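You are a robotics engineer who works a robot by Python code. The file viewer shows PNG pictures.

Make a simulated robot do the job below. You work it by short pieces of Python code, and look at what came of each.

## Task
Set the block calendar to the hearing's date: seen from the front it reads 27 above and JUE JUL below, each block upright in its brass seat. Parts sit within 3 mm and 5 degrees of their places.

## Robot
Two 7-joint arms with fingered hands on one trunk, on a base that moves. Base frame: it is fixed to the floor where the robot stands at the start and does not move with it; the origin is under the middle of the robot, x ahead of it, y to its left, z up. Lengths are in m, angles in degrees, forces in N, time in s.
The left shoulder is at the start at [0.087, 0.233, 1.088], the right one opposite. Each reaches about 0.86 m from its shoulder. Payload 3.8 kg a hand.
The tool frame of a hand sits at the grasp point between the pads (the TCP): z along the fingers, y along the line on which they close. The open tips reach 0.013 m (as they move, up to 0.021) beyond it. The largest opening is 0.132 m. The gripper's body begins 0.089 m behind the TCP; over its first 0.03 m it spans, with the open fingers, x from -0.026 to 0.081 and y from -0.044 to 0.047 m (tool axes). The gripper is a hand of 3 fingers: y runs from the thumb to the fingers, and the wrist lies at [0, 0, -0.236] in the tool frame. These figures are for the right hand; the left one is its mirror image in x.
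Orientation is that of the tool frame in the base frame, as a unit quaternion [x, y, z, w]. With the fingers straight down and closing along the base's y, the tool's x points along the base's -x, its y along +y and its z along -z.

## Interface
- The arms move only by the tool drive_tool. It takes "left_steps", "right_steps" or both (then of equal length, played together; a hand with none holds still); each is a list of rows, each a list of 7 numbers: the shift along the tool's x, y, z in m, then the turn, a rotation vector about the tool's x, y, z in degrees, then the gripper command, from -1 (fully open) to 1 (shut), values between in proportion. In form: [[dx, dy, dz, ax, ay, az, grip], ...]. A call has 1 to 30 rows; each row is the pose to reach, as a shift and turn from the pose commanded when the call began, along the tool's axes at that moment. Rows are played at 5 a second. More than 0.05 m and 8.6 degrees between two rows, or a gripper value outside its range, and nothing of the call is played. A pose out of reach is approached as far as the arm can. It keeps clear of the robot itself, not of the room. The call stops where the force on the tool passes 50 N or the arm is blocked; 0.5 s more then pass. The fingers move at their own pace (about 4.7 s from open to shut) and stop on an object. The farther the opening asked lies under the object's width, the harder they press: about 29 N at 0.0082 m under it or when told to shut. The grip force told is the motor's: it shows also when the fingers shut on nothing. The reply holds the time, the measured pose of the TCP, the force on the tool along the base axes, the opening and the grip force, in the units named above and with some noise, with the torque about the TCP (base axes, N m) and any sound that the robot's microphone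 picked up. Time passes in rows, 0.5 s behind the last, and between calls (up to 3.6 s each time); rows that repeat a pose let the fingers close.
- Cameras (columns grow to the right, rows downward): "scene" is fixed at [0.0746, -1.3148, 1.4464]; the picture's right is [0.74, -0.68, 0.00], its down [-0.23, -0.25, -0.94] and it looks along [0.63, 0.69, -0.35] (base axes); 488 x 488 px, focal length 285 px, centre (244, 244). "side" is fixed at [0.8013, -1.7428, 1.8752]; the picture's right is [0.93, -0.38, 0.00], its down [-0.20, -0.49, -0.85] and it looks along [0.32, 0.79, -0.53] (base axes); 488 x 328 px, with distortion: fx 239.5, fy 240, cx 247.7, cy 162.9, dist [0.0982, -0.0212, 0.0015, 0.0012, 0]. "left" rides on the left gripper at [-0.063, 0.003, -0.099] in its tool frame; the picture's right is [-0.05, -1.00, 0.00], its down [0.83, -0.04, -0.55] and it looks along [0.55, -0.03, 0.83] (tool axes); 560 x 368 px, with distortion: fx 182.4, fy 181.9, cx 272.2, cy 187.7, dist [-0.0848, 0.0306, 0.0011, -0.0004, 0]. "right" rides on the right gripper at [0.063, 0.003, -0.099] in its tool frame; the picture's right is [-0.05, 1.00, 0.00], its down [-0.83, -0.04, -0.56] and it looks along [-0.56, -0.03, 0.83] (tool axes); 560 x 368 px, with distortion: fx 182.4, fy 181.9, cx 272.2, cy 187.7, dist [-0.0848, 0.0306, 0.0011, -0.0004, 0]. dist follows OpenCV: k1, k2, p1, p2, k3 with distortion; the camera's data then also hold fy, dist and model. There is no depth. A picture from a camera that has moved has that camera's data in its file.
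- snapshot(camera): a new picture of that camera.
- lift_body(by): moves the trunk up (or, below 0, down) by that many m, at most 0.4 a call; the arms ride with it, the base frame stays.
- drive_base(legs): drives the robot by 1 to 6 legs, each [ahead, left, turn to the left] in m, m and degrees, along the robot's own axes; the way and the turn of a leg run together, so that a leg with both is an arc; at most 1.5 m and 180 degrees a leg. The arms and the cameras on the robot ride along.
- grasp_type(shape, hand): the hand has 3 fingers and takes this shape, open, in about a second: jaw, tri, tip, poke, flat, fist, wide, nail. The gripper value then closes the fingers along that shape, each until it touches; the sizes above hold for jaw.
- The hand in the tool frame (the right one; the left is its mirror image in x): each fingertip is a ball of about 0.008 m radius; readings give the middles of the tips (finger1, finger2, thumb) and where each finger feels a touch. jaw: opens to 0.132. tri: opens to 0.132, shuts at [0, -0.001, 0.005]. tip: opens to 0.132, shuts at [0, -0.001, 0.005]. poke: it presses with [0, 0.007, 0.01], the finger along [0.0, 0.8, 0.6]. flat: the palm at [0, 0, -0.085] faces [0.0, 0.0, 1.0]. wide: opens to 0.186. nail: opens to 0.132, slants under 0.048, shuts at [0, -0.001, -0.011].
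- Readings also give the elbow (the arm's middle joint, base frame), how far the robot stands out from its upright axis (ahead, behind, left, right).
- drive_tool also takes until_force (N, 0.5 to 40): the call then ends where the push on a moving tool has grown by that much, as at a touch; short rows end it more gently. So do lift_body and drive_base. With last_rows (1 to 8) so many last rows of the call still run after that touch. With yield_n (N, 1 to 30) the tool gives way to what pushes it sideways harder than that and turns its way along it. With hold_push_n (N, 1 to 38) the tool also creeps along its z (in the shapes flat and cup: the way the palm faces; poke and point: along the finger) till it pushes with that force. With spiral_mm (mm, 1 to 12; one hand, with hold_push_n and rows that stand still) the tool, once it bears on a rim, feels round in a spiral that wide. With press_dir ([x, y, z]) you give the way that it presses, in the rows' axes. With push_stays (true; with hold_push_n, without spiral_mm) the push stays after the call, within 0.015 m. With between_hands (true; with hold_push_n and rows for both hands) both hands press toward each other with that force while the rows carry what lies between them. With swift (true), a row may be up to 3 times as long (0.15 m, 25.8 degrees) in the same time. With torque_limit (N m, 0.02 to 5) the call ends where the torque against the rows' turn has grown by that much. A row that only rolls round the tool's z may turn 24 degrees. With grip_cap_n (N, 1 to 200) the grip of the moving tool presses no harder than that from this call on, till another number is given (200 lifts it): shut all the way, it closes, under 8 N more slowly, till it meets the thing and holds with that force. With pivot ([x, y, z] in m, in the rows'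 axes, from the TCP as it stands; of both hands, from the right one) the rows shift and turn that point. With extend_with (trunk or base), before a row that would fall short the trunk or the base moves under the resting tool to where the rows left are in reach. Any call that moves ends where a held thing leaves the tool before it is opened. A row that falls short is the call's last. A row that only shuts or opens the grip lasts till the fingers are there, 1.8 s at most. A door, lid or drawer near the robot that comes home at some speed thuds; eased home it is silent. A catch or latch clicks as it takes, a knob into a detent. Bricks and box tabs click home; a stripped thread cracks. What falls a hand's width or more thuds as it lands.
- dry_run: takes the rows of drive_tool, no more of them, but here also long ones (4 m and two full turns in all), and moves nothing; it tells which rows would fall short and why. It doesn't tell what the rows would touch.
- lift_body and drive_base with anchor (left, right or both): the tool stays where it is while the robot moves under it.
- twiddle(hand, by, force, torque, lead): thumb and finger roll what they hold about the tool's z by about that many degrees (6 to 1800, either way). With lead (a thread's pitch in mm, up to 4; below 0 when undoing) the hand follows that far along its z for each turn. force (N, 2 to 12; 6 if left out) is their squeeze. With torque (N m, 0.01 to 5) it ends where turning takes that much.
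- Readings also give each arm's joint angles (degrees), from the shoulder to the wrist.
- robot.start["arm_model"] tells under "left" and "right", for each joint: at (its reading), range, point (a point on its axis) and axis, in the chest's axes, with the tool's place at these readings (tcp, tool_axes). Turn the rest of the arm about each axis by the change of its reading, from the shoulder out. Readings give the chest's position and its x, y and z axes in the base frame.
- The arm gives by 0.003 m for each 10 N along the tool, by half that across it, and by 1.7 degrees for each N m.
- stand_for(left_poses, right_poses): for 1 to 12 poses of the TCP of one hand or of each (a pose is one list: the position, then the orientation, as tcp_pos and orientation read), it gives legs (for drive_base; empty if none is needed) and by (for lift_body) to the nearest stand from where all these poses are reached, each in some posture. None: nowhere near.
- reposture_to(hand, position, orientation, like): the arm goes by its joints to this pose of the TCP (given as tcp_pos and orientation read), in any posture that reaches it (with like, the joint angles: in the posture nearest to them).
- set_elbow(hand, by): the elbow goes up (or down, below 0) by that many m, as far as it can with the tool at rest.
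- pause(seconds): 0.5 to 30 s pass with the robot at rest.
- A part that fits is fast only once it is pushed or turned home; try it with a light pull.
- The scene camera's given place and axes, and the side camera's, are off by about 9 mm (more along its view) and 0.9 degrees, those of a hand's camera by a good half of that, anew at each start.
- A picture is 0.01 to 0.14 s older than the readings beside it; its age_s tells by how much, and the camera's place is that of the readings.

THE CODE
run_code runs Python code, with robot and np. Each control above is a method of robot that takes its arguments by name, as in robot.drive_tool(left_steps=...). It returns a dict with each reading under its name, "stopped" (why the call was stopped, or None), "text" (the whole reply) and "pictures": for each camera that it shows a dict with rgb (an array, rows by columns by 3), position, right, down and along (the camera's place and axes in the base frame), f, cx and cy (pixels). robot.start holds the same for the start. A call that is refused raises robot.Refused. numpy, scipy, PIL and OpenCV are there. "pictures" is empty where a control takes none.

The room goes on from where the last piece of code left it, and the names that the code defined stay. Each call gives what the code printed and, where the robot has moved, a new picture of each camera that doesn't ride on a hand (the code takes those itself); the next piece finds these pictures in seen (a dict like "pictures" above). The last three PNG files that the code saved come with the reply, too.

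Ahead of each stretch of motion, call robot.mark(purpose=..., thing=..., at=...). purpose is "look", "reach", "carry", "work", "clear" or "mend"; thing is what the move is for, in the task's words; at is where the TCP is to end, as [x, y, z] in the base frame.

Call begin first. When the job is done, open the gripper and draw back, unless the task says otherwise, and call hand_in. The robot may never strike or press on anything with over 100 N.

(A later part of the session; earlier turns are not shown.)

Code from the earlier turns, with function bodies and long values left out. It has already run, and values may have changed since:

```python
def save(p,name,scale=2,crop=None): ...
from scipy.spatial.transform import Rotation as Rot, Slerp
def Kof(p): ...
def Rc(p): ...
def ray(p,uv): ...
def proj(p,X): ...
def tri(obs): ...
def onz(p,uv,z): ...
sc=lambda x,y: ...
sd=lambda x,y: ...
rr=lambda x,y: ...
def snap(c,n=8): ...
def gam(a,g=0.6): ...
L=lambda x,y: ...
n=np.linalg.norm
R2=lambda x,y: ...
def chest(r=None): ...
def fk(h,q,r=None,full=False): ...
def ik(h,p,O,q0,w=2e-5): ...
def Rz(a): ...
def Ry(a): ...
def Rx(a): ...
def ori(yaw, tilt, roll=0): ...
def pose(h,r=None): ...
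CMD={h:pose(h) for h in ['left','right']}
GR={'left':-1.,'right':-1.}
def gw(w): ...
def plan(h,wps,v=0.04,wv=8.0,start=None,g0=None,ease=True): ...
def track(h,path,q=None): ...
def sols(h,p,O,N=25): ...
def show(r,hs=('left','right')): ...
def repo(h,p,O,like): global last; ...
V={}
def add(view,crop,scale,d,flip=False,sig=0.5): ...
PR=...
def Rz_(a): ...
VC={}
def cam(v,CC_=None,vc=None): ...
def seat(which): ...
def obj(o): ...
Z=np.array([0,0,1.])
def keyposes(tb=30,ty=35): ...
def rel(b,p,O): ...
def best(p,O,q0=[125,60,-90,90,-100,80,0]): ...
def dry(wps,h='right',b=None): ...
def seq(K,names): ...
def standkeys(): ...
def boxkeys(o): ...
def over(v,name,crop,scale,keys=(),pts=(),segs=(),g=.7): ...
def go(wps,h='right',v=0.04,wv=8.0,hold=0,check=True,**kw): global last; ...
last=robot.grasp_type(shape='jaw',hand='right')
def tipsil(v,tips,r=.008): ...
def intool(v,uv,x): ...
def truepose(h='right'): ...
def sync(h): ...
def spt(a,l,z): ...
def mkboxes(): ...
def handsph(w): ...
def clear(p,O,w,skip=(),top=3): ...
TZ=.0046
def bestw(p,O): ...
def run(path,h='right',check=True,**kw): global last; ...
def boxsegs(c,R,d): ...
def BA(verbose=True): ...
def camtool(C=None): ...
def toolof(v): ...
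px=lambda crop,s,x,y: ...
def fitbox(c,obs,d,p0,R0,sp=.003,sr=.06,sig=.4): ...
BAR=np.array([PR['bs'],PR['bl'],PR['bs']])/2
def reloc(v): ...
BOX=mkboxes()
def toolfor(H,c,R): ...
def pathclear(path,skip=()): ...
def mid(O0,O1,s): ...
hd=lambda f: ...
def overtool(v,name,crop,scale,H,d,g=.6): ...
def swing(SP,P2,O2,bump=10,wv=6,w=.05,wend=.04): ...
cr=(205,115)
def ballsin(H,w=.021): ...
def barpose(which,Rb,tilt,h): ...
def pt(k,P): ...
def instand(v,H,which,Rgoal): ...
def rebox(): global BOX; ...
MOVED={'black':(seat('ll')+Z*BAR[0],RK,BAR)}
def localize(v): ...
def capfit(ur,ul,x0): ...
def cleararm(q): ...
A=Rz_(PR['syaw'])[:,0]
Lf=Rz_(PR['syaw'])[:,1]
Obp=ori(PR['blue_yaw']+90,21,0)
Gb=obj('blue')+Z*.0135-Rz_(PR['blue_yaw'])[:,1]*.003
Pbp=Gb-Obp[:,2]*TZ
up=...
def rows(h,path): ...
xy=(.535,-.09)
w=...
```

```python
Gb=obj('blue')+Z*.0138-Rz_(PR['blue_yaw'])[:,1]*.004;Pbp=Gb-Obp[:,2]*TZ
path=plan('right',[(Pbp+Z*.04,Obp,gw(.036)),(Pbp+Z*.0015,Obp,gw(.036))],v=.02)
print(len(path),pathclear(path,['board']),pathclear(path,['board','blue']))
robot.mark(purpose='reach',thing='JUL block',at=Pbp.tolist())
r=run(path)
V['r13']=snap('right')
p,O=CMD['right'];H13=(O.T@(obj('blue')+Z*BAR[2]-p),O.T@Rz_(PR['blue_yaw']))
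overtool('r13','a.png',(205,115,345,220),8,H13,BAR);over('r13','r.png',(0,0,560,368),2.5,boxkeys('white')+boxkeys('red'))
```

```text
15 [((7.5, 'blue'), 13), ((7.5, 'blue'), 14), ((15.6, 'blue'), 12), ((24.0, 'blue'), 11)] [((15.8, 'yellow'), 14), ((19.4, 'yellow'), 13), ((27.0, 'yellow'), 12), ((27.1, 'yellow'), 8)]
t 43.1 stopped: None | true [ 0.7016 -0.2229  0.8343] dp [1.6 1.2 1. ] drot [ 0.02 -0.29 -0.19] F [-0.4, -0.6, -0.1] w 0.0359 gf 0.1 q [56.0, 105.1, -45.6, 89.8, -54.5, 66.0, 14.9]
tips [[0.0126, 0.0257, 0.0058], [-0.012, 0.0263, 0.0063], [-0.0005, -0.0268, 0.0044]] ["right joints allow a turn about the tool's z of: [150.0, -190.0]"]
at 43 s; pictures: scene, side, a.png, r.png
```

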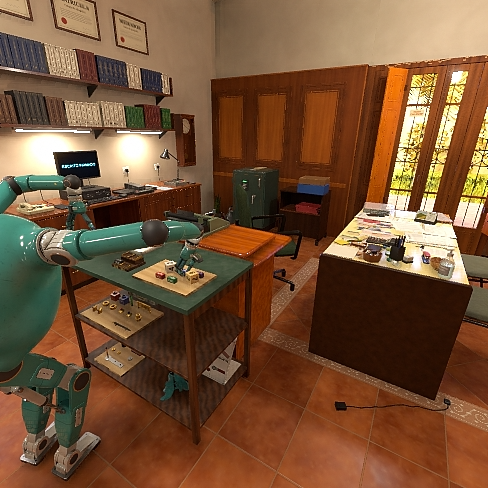

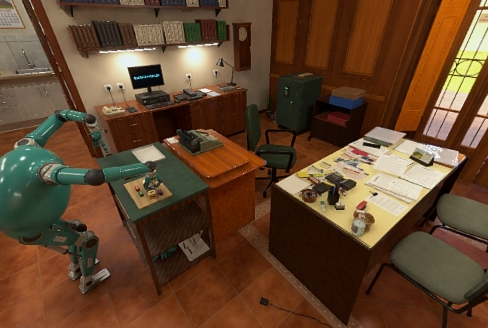

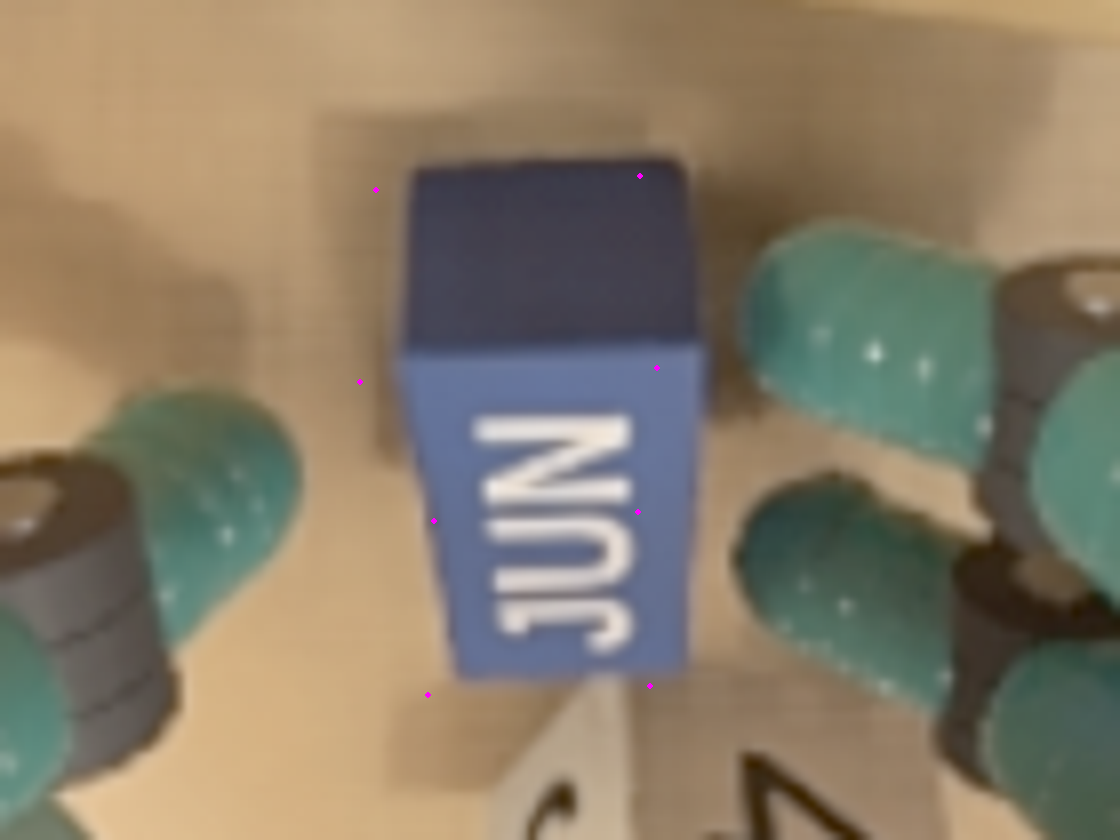

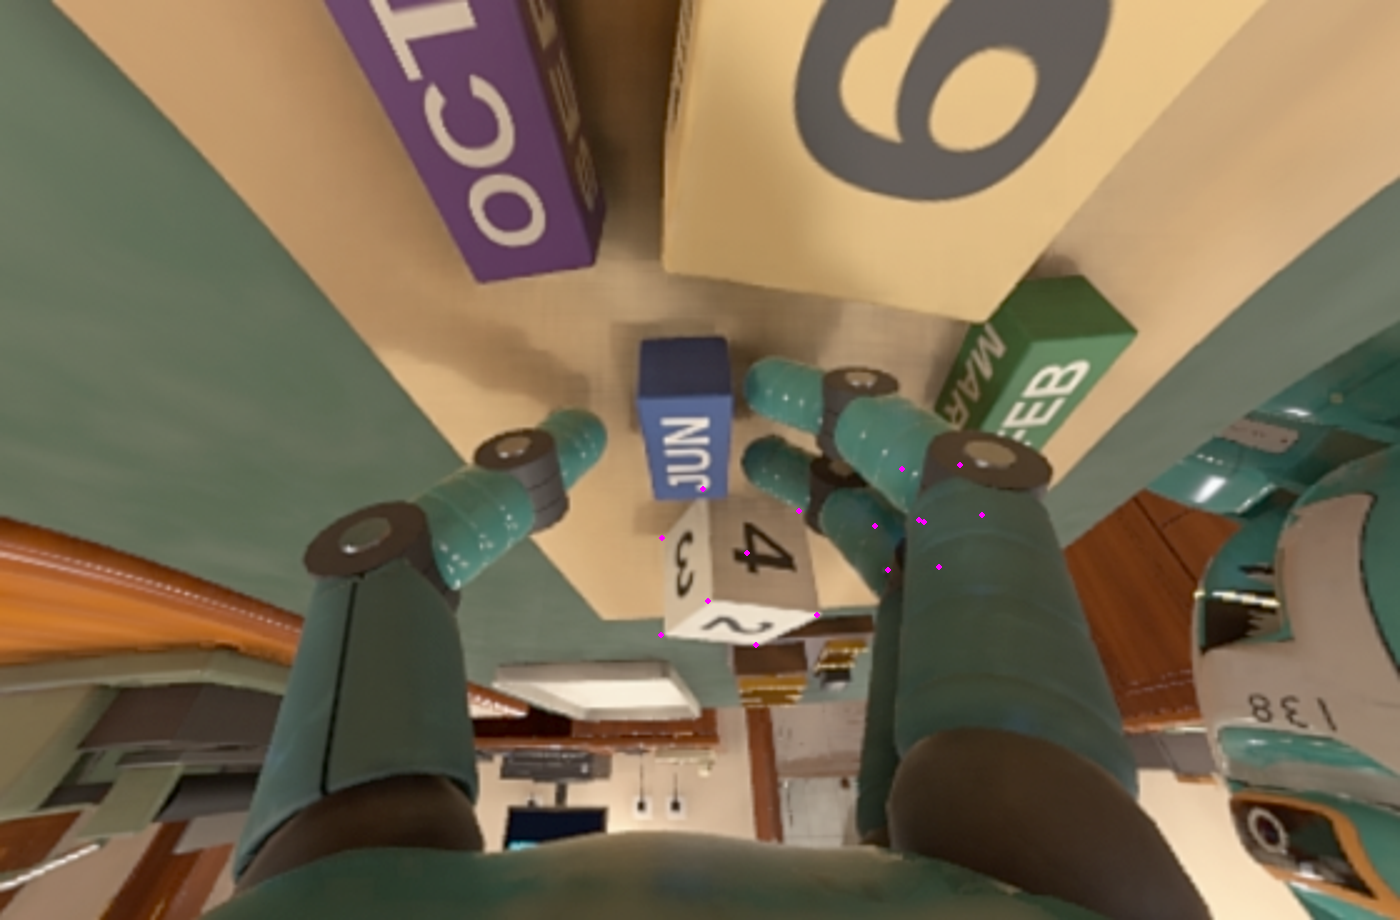

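```python
add('r13',cr,8,{('blue',1,-1,0):(413,167),('blue',-1,-1,0):(684,155),('blue',1,-1,1):(396,355),('blue',-1,-1,1):(707,341),('blue',1,1,1):(455,684),('blue',-1,1,1):(688,672)},sig=.4)
add('r13',(0,0),2.5,{('yellow',1,1,1):(664,271),('yellow',-1,1,1):(987,322),('white',1,1,1):(665,636),('white',-1,-1,1):(819,615),('white',1,-1,1):(713,602),('board',1,1):(605,620)},sig=.8)
BA(False);print(toolof('r13')[0]-CMD['right'][0],VC['r13'],obj('blue'),obj('yellow'),PR['yellow_yaw'],PR['blue_yaw'])
def reloc(v,k=.5):
    p,O=toolof(v);CMD['right']=(p,mid(CMD['right'][1],O,k))
reloc('r13',.7)
Gb=obj('blue')+Z*.014-Rz_(PR['blue_yaw'])[:,1]*.004;Pbp=Gb-Obp[:,2]*TZ
r=run([(Pbp,Obp,gw(.03)),(Pbp,Obp,gw(.014)),(Pbp,Obp,gw(.014))],grip_cap_n=10)
V['r14']=snap('right')
p,O=CMD['right'];H14=(O.T@(obj('blue')+Z*BAR[2]-p),O.T@Rz_(PR['blue_yaw']))
overtool('r14','a.png',(205,115,345,220),8,H14,BAR)
```

```text
rms 0.4018799373634457 [('r1', ('lo', 1, -1, 1), array([-1.5,  0.3])), ('r1', ('st', -1, -1, 0), array([1.8, 0.4])), ('r1', ('pl', -1, -1, 1), array([-1.5, -0.8])), ('r4', ('white', -1, 1, 1), array([-1.8,  1.3])), ('r4', ('white', -1, -1, 1), array([ 1., -1.])), ('r8', ('ui', -1, -1, 1), array([ 1.4, -0.2])), ('r8', ('uf', 1, -1, 0), array([-1.6, -0.2])), ('tip', 4, array([-0.3,  1.3]))]
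[0.0024 0.0021 0.0004] [-0.0008 -0.0001  0.001  -0.001  -0.0013 -0.0006] [ 0.6985 -0.2188  0.8137] [ 0.6915 -0.3047  0.8137] 0.3565293166366311 12.294703836552634
t 44.8 stopped: None | true [ 0.6999 -0.2252  0.8326] dp [ 0.2 -0.8  0.6] drot [-0.47  0.06 -0.02] F [-1.6, -0.7, 1.9] w 0.0185 gf 10.3 q [55.7, 105.4, -45.7, 90.0, -54.4, 66.2, 14.7]
tips [[0.0119, 0.0196, 0.0053], [-0.0119, 0.0164, 0.0051], [-0.0005, -0.0169, 0.0035]] ['left_mean force: [-0.11, 0.02, 0.01]', 'right_mean force: [-0.89, -0.62, 2.79]', 'right_touch: [[0.0138, 0.0153, 0.0089], [-0.0112, 0.0112, 0.0053], [-0.0012, -0.0116, 0.004]]', "right joints allow a turn about the tool's z of: [150.0, -190.0]"]
at 45 s; pictures: scene, side, a.png
```

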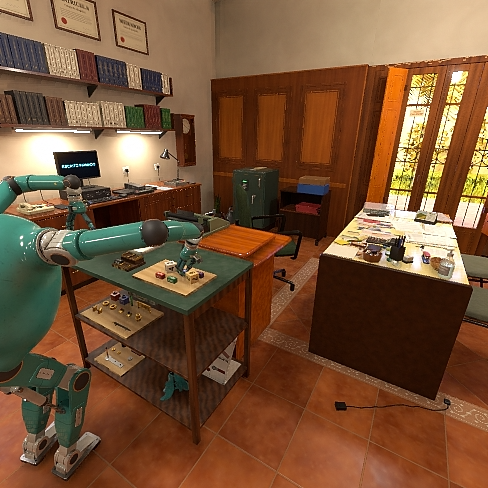

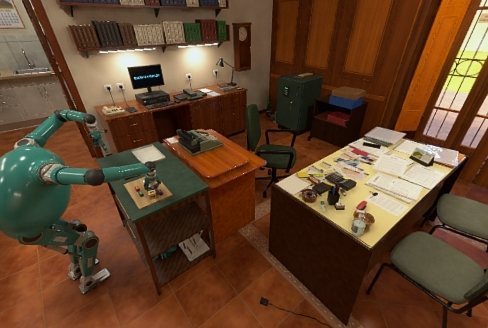

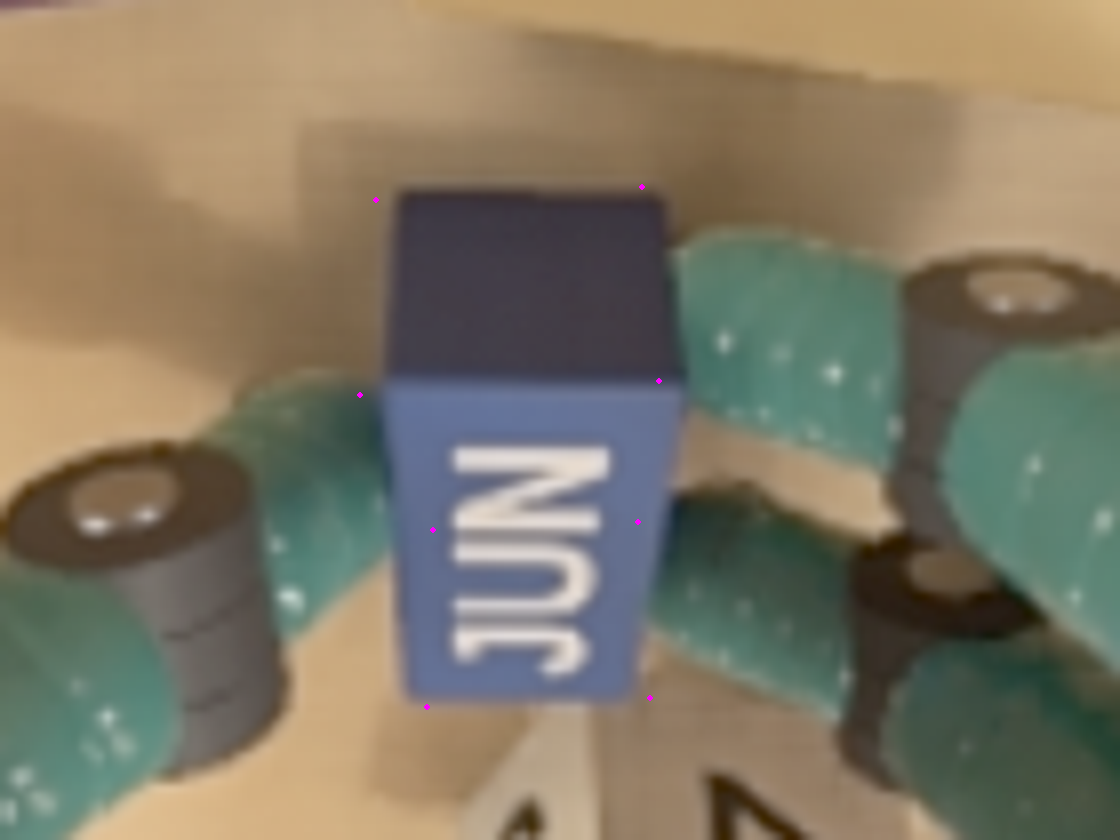

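```python
F1=114;SP=np.array([.535,-.092,PR['bz']+BAR[1]])
RS=np.array([np.cross(Z,hd(F1)),-Z,-hd(F1)]).T
Ps,Os=toolfor(H14,SP,RS)
p0,O0=CMD['right']
path=plan('right',[(p0+Z*.05,O0,None),(np.array([.62,-.18,.895]),ori(F1-4,42,60),None),(Ps+Z*.06,ori(F1,58,130),None),(Ps+Z*.035,Os,None),(Ps+Z*.01,Os,None)],wv=7.6)
print(len(path),pathclear(path,['blue','board']),(SP-BOX['board'][0])@BOX['board'][1])
robot.mark(purpose='carry',thing='JUL block',at=Ps.tolist())
r=run(path);print(last['right_elbow'])
V['r15']=snap('right');overtool('r15','a.png',(205,115,345,220),8,H14,BAR);over('r15','r.png',(0,0,560,368),2.5,standkeys()+[('board',-1,1)],segs=boxsegs(*BOX['black']))
```

```text
27 [((17.9, 'red'), 26), ((22.4, 'yellow'), 0), ((25.0, 'white'), 9), ((26.2, 'white'), 8)] [-0.0901  0.1349  0.0316]
t 50.7 stopped: None | true [ 0.5378 -0.1005  0.8505] dp [-0.4 -1.4 -0.4] drot [-0.06 -0.08  0.18] F [1.3, 0.7, 0.3] w 0.0172 gf 7.2 q [38.2, 106.5, -49.0, 107.9, 3.2, 57.3, 144.4]
tips [[0.0117, 0.0177, 0.0052], [-0.0119, 0.0164, 0.0051], [0.0003, -0.0183, 0.0041]] ['right_touch: [[0.0121, 0.0121, 0.0054], [-0.0111, 0.0092, 0.0046], [-0.0007, -0.0108, 0.0046]]', "right joints allow a turn about the tool's z of: [30.0, -360.0]"]
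[0.4539, -0.4564, 1.1279]
at 51 s; pictures: scene, side, a.png, r.png
```

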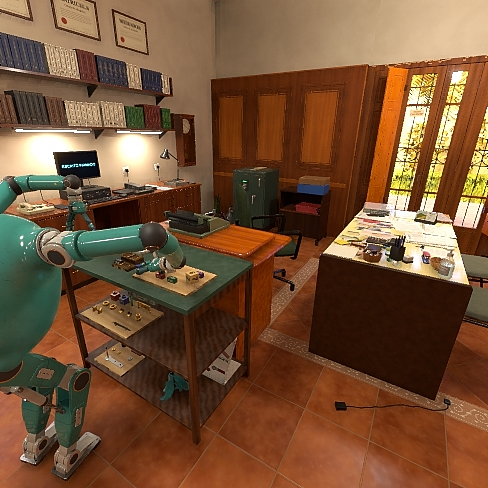

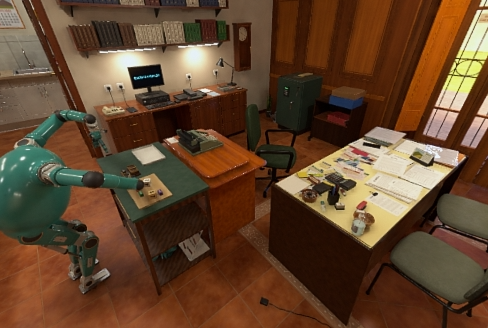

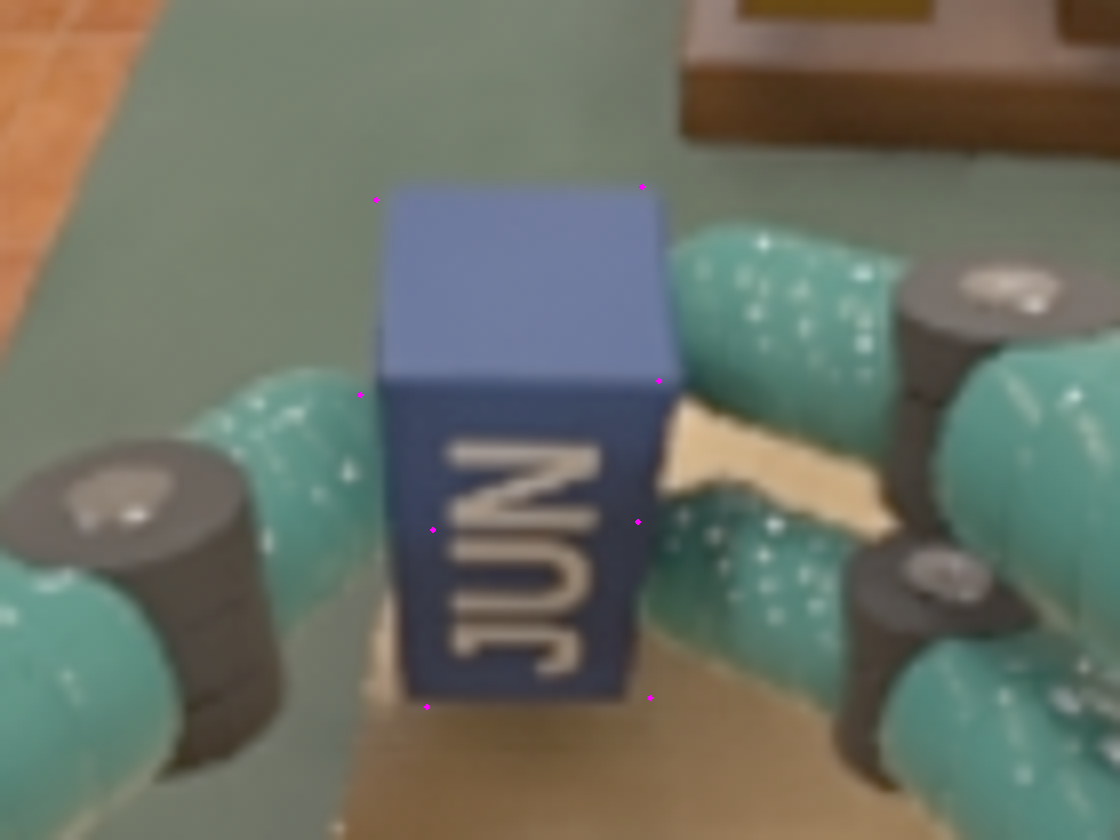

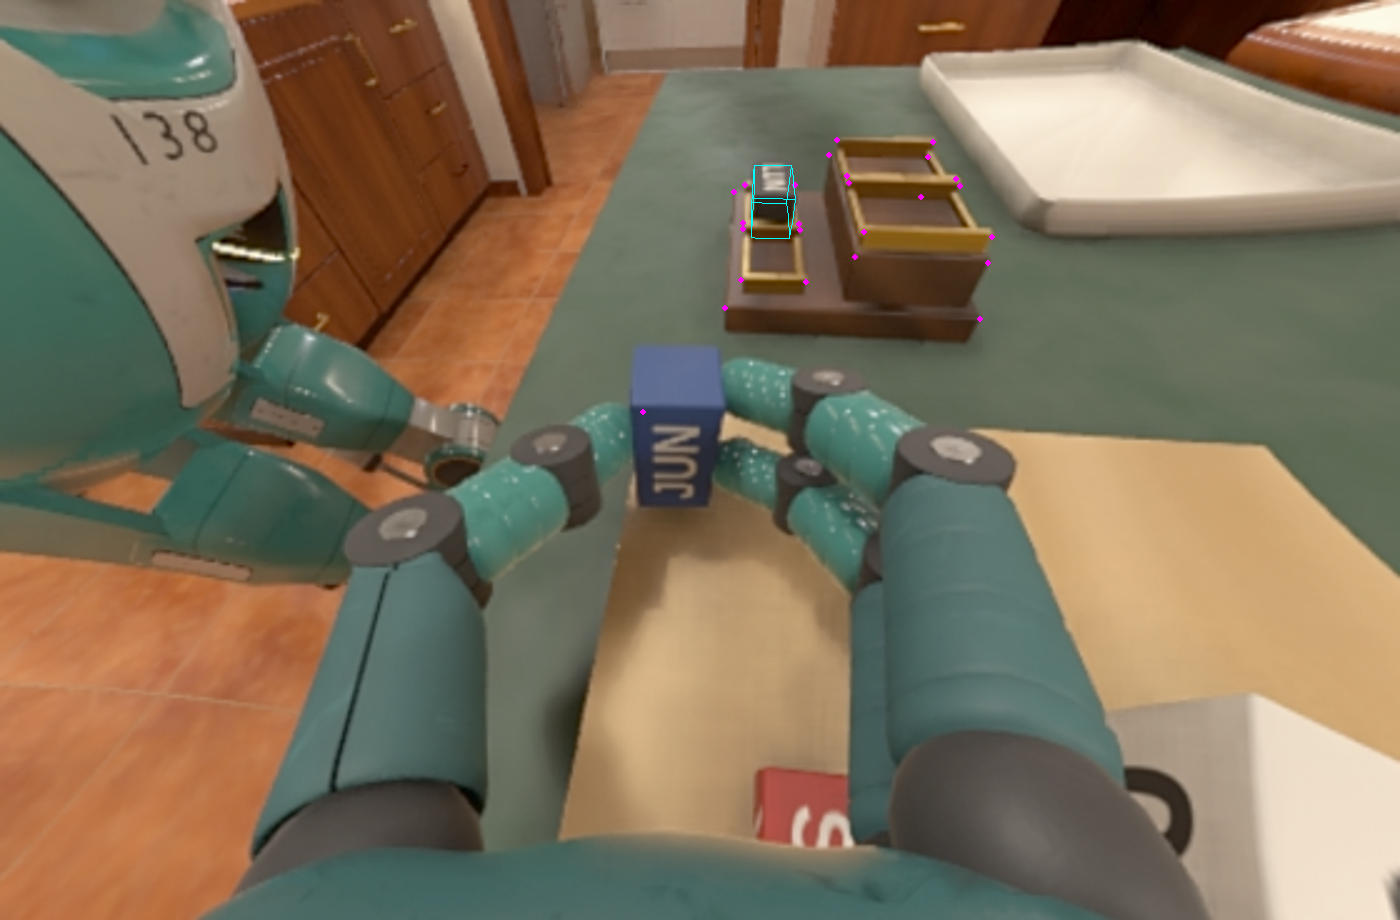

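```python
ob={k:px(cr,8,*u) for k,u in {(1,-1,-1):(387,185),(-1,-1,-1):(658,188),(1,-1,1):(377,379),(-1,-1,1):(682,383),(1,1,1):(406,700),(-1,1,1):(630,701)}.items()}
H15=fitbox(camtool(),ob,BAR,*H14,sp=.0015,sr=.05);print(ballsin(H15))
add('r15',(0,0),2.5,{('pl',-1,-1,0):(725,330),('pl',1,-1,0):(968,341),('pl',1,-1,1):(980,319),('uo',1,-1,1):(992,236),('uo',-1,-1,1):(863,232),('uo',-1,1,1):(836,139),('uo',1,1,1):(933,140),('board',1,1):(1266,446),('white',-1,1,1):(1253,693),('red',-1,1,1):(761,769)},sig=.7)
localize('r15');print(toolof('r15')[0]-CMD['right'][0]);reloc('r15')
Ps,Os=toolfor(H15,SP,RS);print(clear(Ps,Os,.02,['blue']),clear(Ps,Os,.045,['blue']))
p0,O0=CMD['right']
path=[(Ps+Z*.008,mid(O0,Os,.6),GR['right'])]+[(Ps+Z*h,Os,GR['right']) for h in (.005,.003,.0015,.0005,-.0005)]
r=run(path,until_force=5)
V['r16']=snap('right');overtool('r16','a.png',(205,115,345,220),8,H15,BAR);over('r16','r.png',(0,0,560,368),2.5,standkeys()+[('board',-1,1)],segs=boxsegs(*BOX['black']))
```

```text
fit rms 0.1550271124711765 dp [ 0.7715 -0.269  -0.6192] dr [ 1.9771 -0.0377  3.9594]
[array([-17.6, -15.9,  -1.1]), array([-19.3,   6.8,   7.6]), array([18.4, -1.8,  3.6])]
r15 loc rms 0.5544978874165442 [-0.1  1.  -0.2  0.9 -2.4  1.3]
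[-0.0004 -0.0023 -0.0008]
[(6.7, 'board'), (10.1, 'red'), (18.3, 'green')] [(7.7, 'board'), (10.2, 'red'), (18.3, 'green')]
t 52.1 stopped: None | true [ 0.538  -0.0977  0.841 ] dp [0.1 1.2 1.5] drot [ 0.23  0.25 -0.1 ] F [0.1, -0.1, 3.2] w 0.0171 gf 7.6 q [36.9, 105.5, -49.2, 108.5, 5.0, 54.7, 137.9]
tips [[0.0117, 0.0177, 0.0052], [-0.0119, 0.0164, 0.0051], [0.0003, -0.0183, 0.0041]] ['right_touch: [[0.0121, 0.0119, 0.0053], [-0.0113, 0.0096, 0.0056], [-0.0011, -0.0111, 0.0053]]', "right joints allow a turn about the tool's z of: [30.0, -360.0]"]
at 52 s; pictures: scene, side, a.png, r.png
```

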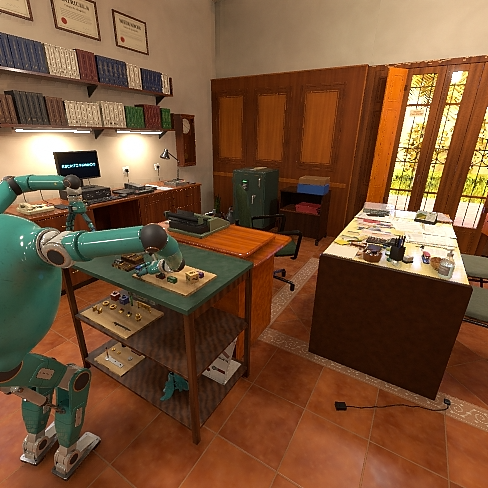

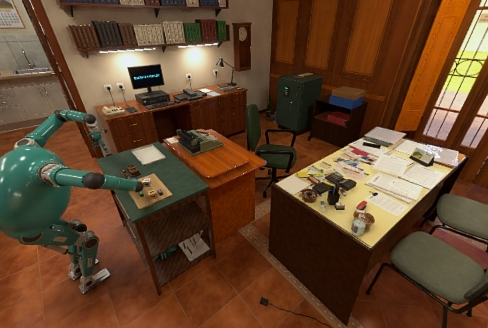

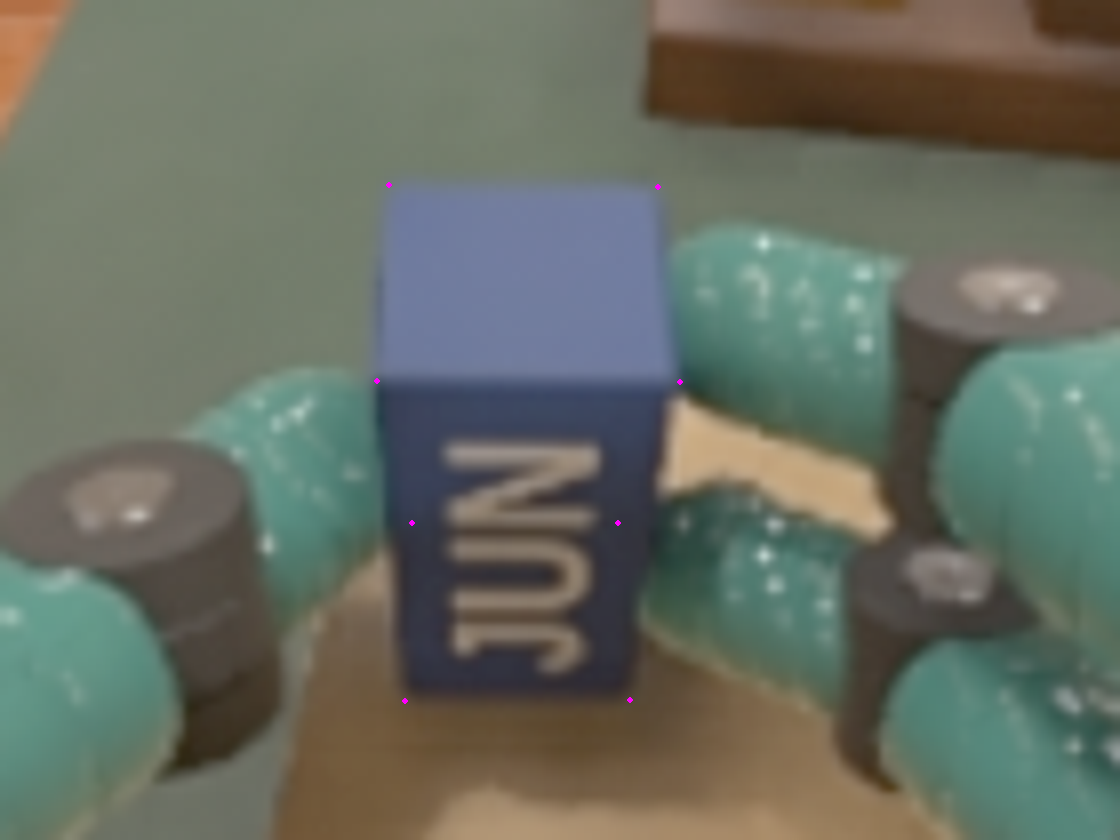

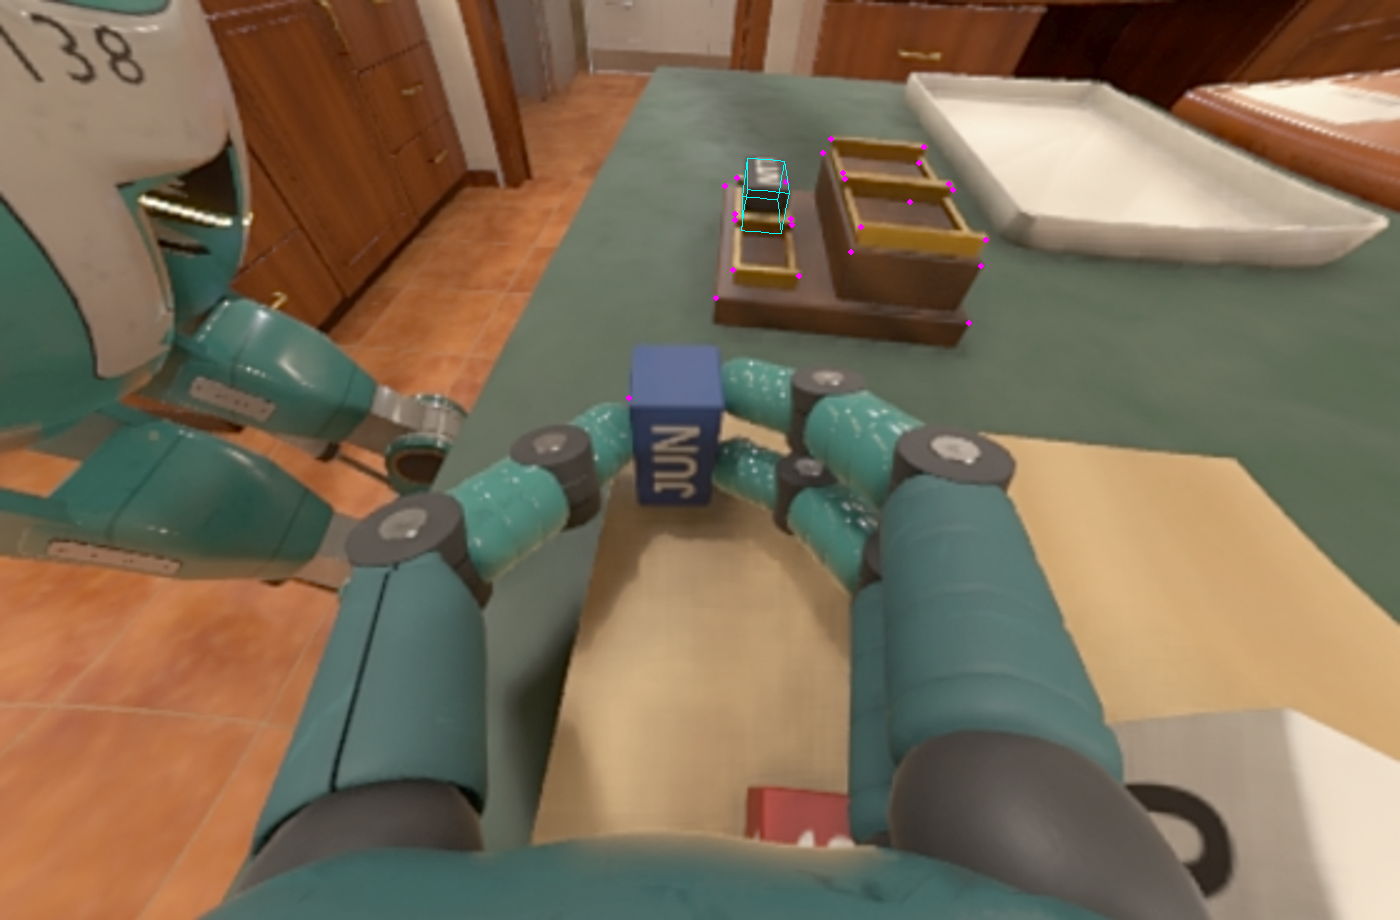

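```python
MOVED['blue']=(SP,RS,BAR);rebox()
F2=F1-180;O2=ori(F2,73,180);G2=SP-RS[:,2]*.0048+Z*.002;P2=G2-O2[:,2]*TZ
p0,O0=CMD['right'];g=gw(.044)
wps=[(p0+Z*.035,ori(F1,55,170),g),(SP+Z*.055,ori(F1,12,90),g),(P2+Z*.045,ori(F2,42,192),g),(P2+Z*.022,ori(F2,68,180),g),(P2+Z*.001,O2,gw(.04))]
path=[(p0+Z*.0005,O0,gw(.038))]+plan('right',wps,g0=gw(.04),wv=8)
print(len(path),pathclear(path,['board']),pathclear(path,['board','blue']));print(dry(wps))
robot.mark(purpose='reach',thing='JUL block',at=P2.tolist())
if pathclear(path,['board'])[0][0][0]>6 and 'every' in dry(wps):
    r=run(path);print(last['right_elbow'])
    V['r17']=snap('right');p,O=CMD['right'];H17=(O.T@(SP-p),O.T@RS)
    overtool('r17','a.png',(205,115,345,220),8,H17,BAR);over('r17','r.png',(0,0,560,368),2.5,boxkeys('white')+boxkeys('red')+boxkeys('yellow'))
```

```text
31 [((7.5, 'blue'), 0), ((9.0, 'blue'), 1), ((9.5, 'blue'), 30), ((10.0, 'blue'), 7)] [((10.2, 'red'), 0), ((14.9, 'lsw-1'), 30), ((23.8, 'red'), 1), ((32.0, 'table'), 29)]
every row is in reach
t 60.2 stopped: None | true [ 0.5301 -0.0838  0.8401] dp [-1.1 -0.2  0.5] drot [-0.03 -0.1  -0.07] F [0.6, -0.7, -0.6] w 0.0385 gf 0.1 q [125.9, 32.1, -124.9, 105.8, -77.3, 113.1, 98.8]
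tips [[0.0119, 0.0272, 0.0062], [-0.0121, 0.0282, 0.0044], [-0.0004, -0.0289, 0.005]] ["right joints allow a turn about the tool's z of: [80.0, -270.0]"]
[0.5321, -0.05, 1.1362]
at 60 s; pictures: scene, side, a.png, r.png
```

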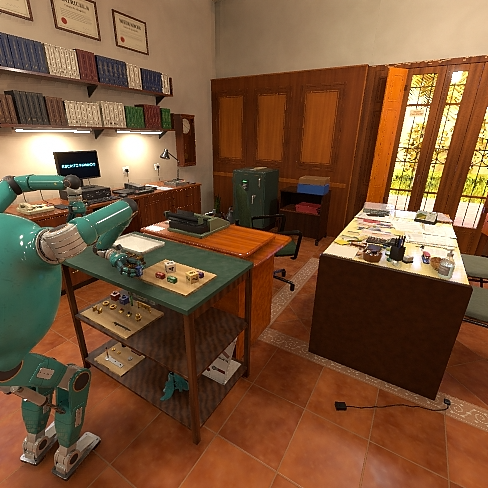

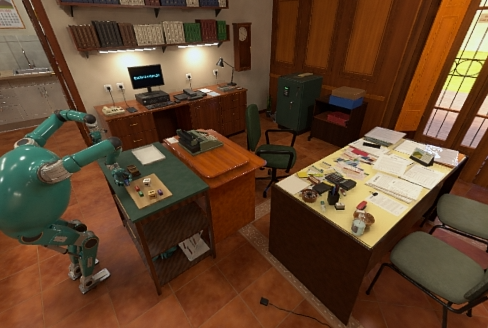

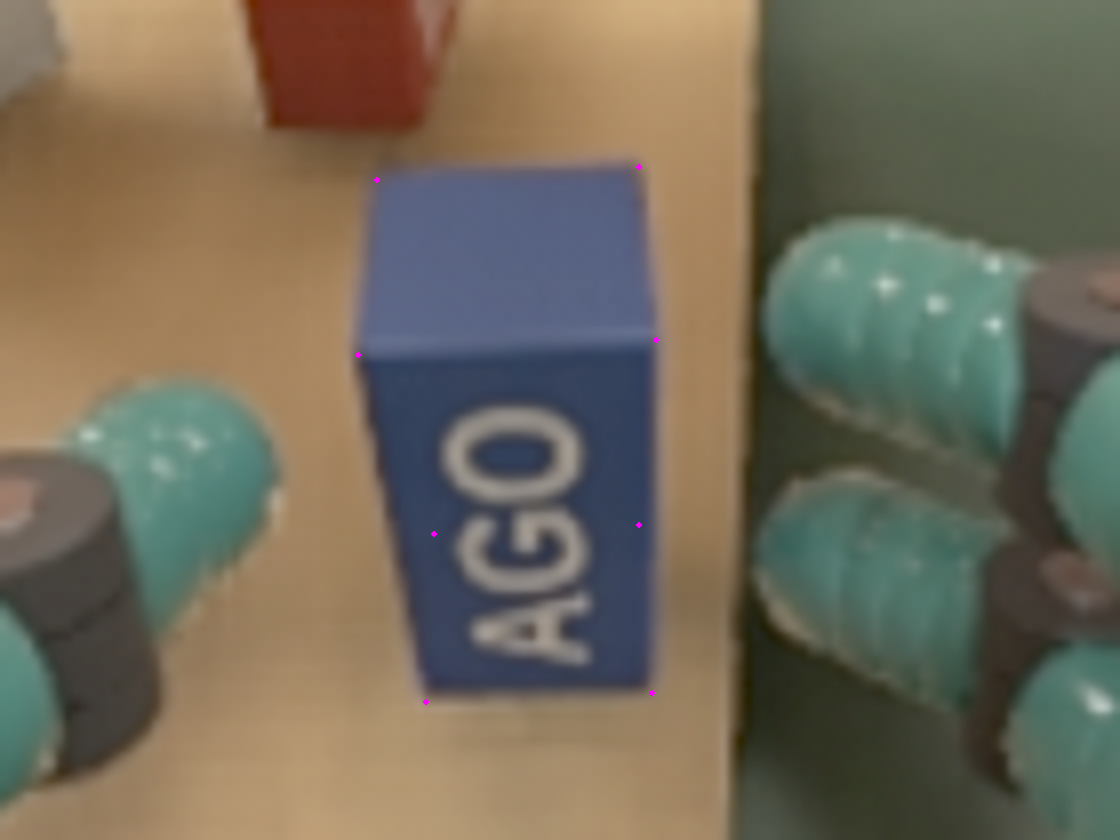

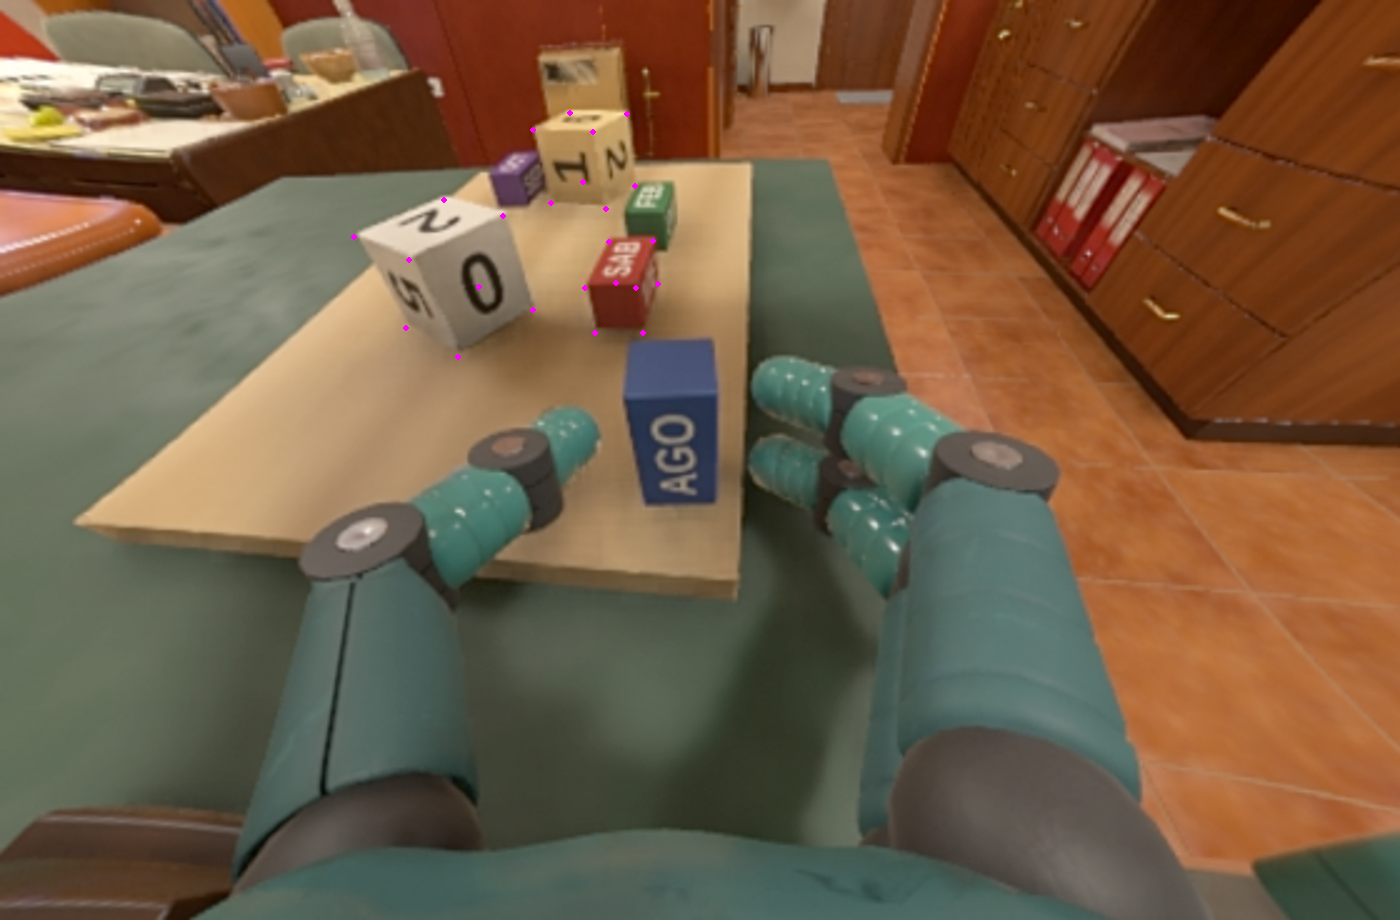

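```python
ob={k:px(cr,8,*u) for k,u in {(-1,-1,1):(377,173),(1,-1,1):(641,162),(-1,-1,-1):(357,354),(1,-1,-1):(659,340),(-1,1,-1):(424,697),(1,1,-1):(653,690)}.items()}
H17=fitbox(camtool(),ob,BAR,*H17,sp=.0015,sr=.008);print(ballsin(H17))
p0,O0=CMD['right']
r=run([(p0,O0,gw(.014))]*2,grip_cap_n=10)
print(last.get('right_touch'))
RB=np.array([-A,Lf,-Z]).T
if 0.016<last['right_grip_width']<0.023:
    Ph,Oh=toolfor(H17,*barpose('lr',RB,4,.016))
    path=plan('right',[(p0+Z*.03,mid(O0,Oh,.15),None),(Ph+Z*.025-Lf*.01,Oh,None),(Ph,Oh,None)])
    print(len(path),pathclear(path,['blue','board']))
    robot.mark(purpose='carry',thing='JUL block',at=(Ph-Z*.015).tolist())
    r=run(path)
    V['r18']=snap('right');V['l18']=snap('left')
    over('r18','r.png',(0,0,420,280),3.4,standkeys()+[('board',-1,1)],segs=boxsegs(*BOX['black']))
    overtool('r18','a.png',(205,100,345,220),8,H17,BAR)
    over('r18','b.png',(100,110,250,215),8,standkeys(),g=.6)
```

```text
fit rms 0.16767931311619677 dp [ 0.5608  0.0698 -0.3933] dr [-0.0672  0.48    0.1515]
[array([ 18.4, -14. ,  -0.8]), array([18.5,  9.2, -8.1]), array([-18.6,  -2.5,  -5.2])]
t 61.3 stopped: None | true [ 0.5305 -0.0821  0.8394] dp [-0.8  1.5 -0.2] drot [-0.1   0.   -0.14] F [0.0, 0.5, -0.6] w 0.0183 gf 10.2 q [125.8, 32.1, -124.8, 105.7, -77.2, 113.3, 98.8]
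tips [[0.0111, 0.0177, 0.0054], [-0.012, 0.0168, 0.0049], [-0.0001, -0.0168, 0.0038]] ['left_mean force: [-0.06, 0.03, -0.09]', 'right_mean force: [-0.21, 0.08, 0.06]', 'right_touch: [[0.0119, 0.0124, 0.0052], [-0.0111, 0.0111, 0.0054], [0.0002, -0.0113, 0.0045]]', "right joints allow a turn about the tool's z of: [80.0, -270.0]"]
[[0.0119, 0.0124, 0.0052], [-0.0111, 0.0111, 0.0054], [0.0002, -0.0113, 0.0045]]
14 [((8.2, 'ufw-1'), 13), ((17.2, 'ufw-1'), 12), ((22.4, 'usw-1'), 11), ((24.1, 'usw-1'), 10)]
t 64.5 stopped: None | true [0.5222 0.0429 0.8518] dp [-1.   0.2  0.7] drot [-0.01 -0.1  -0.16] F [-0.2, -0.4, -0.4] w 0.0187 gf 9.7 q [125.3, 80.9, -103.1, 127.0, -85.5, 51.7, 82.5]
tips [[0.0121, 0.0167, 0.0053], [-0.012, 0.0168, 0.0049], [-0.0001, -0.0168, 0.0038]] ['right_touch: [[0.0124, 0.011, 0.0052], [-0.0109, 0.0104, 0.005], [0.0002, -0.0108, 0.0041]]', "right joints allow a turn about the tool's z of: [90.0, -250.0]"]
at 65 s; pictures: scene, side, r.png, a.png, b.png
```

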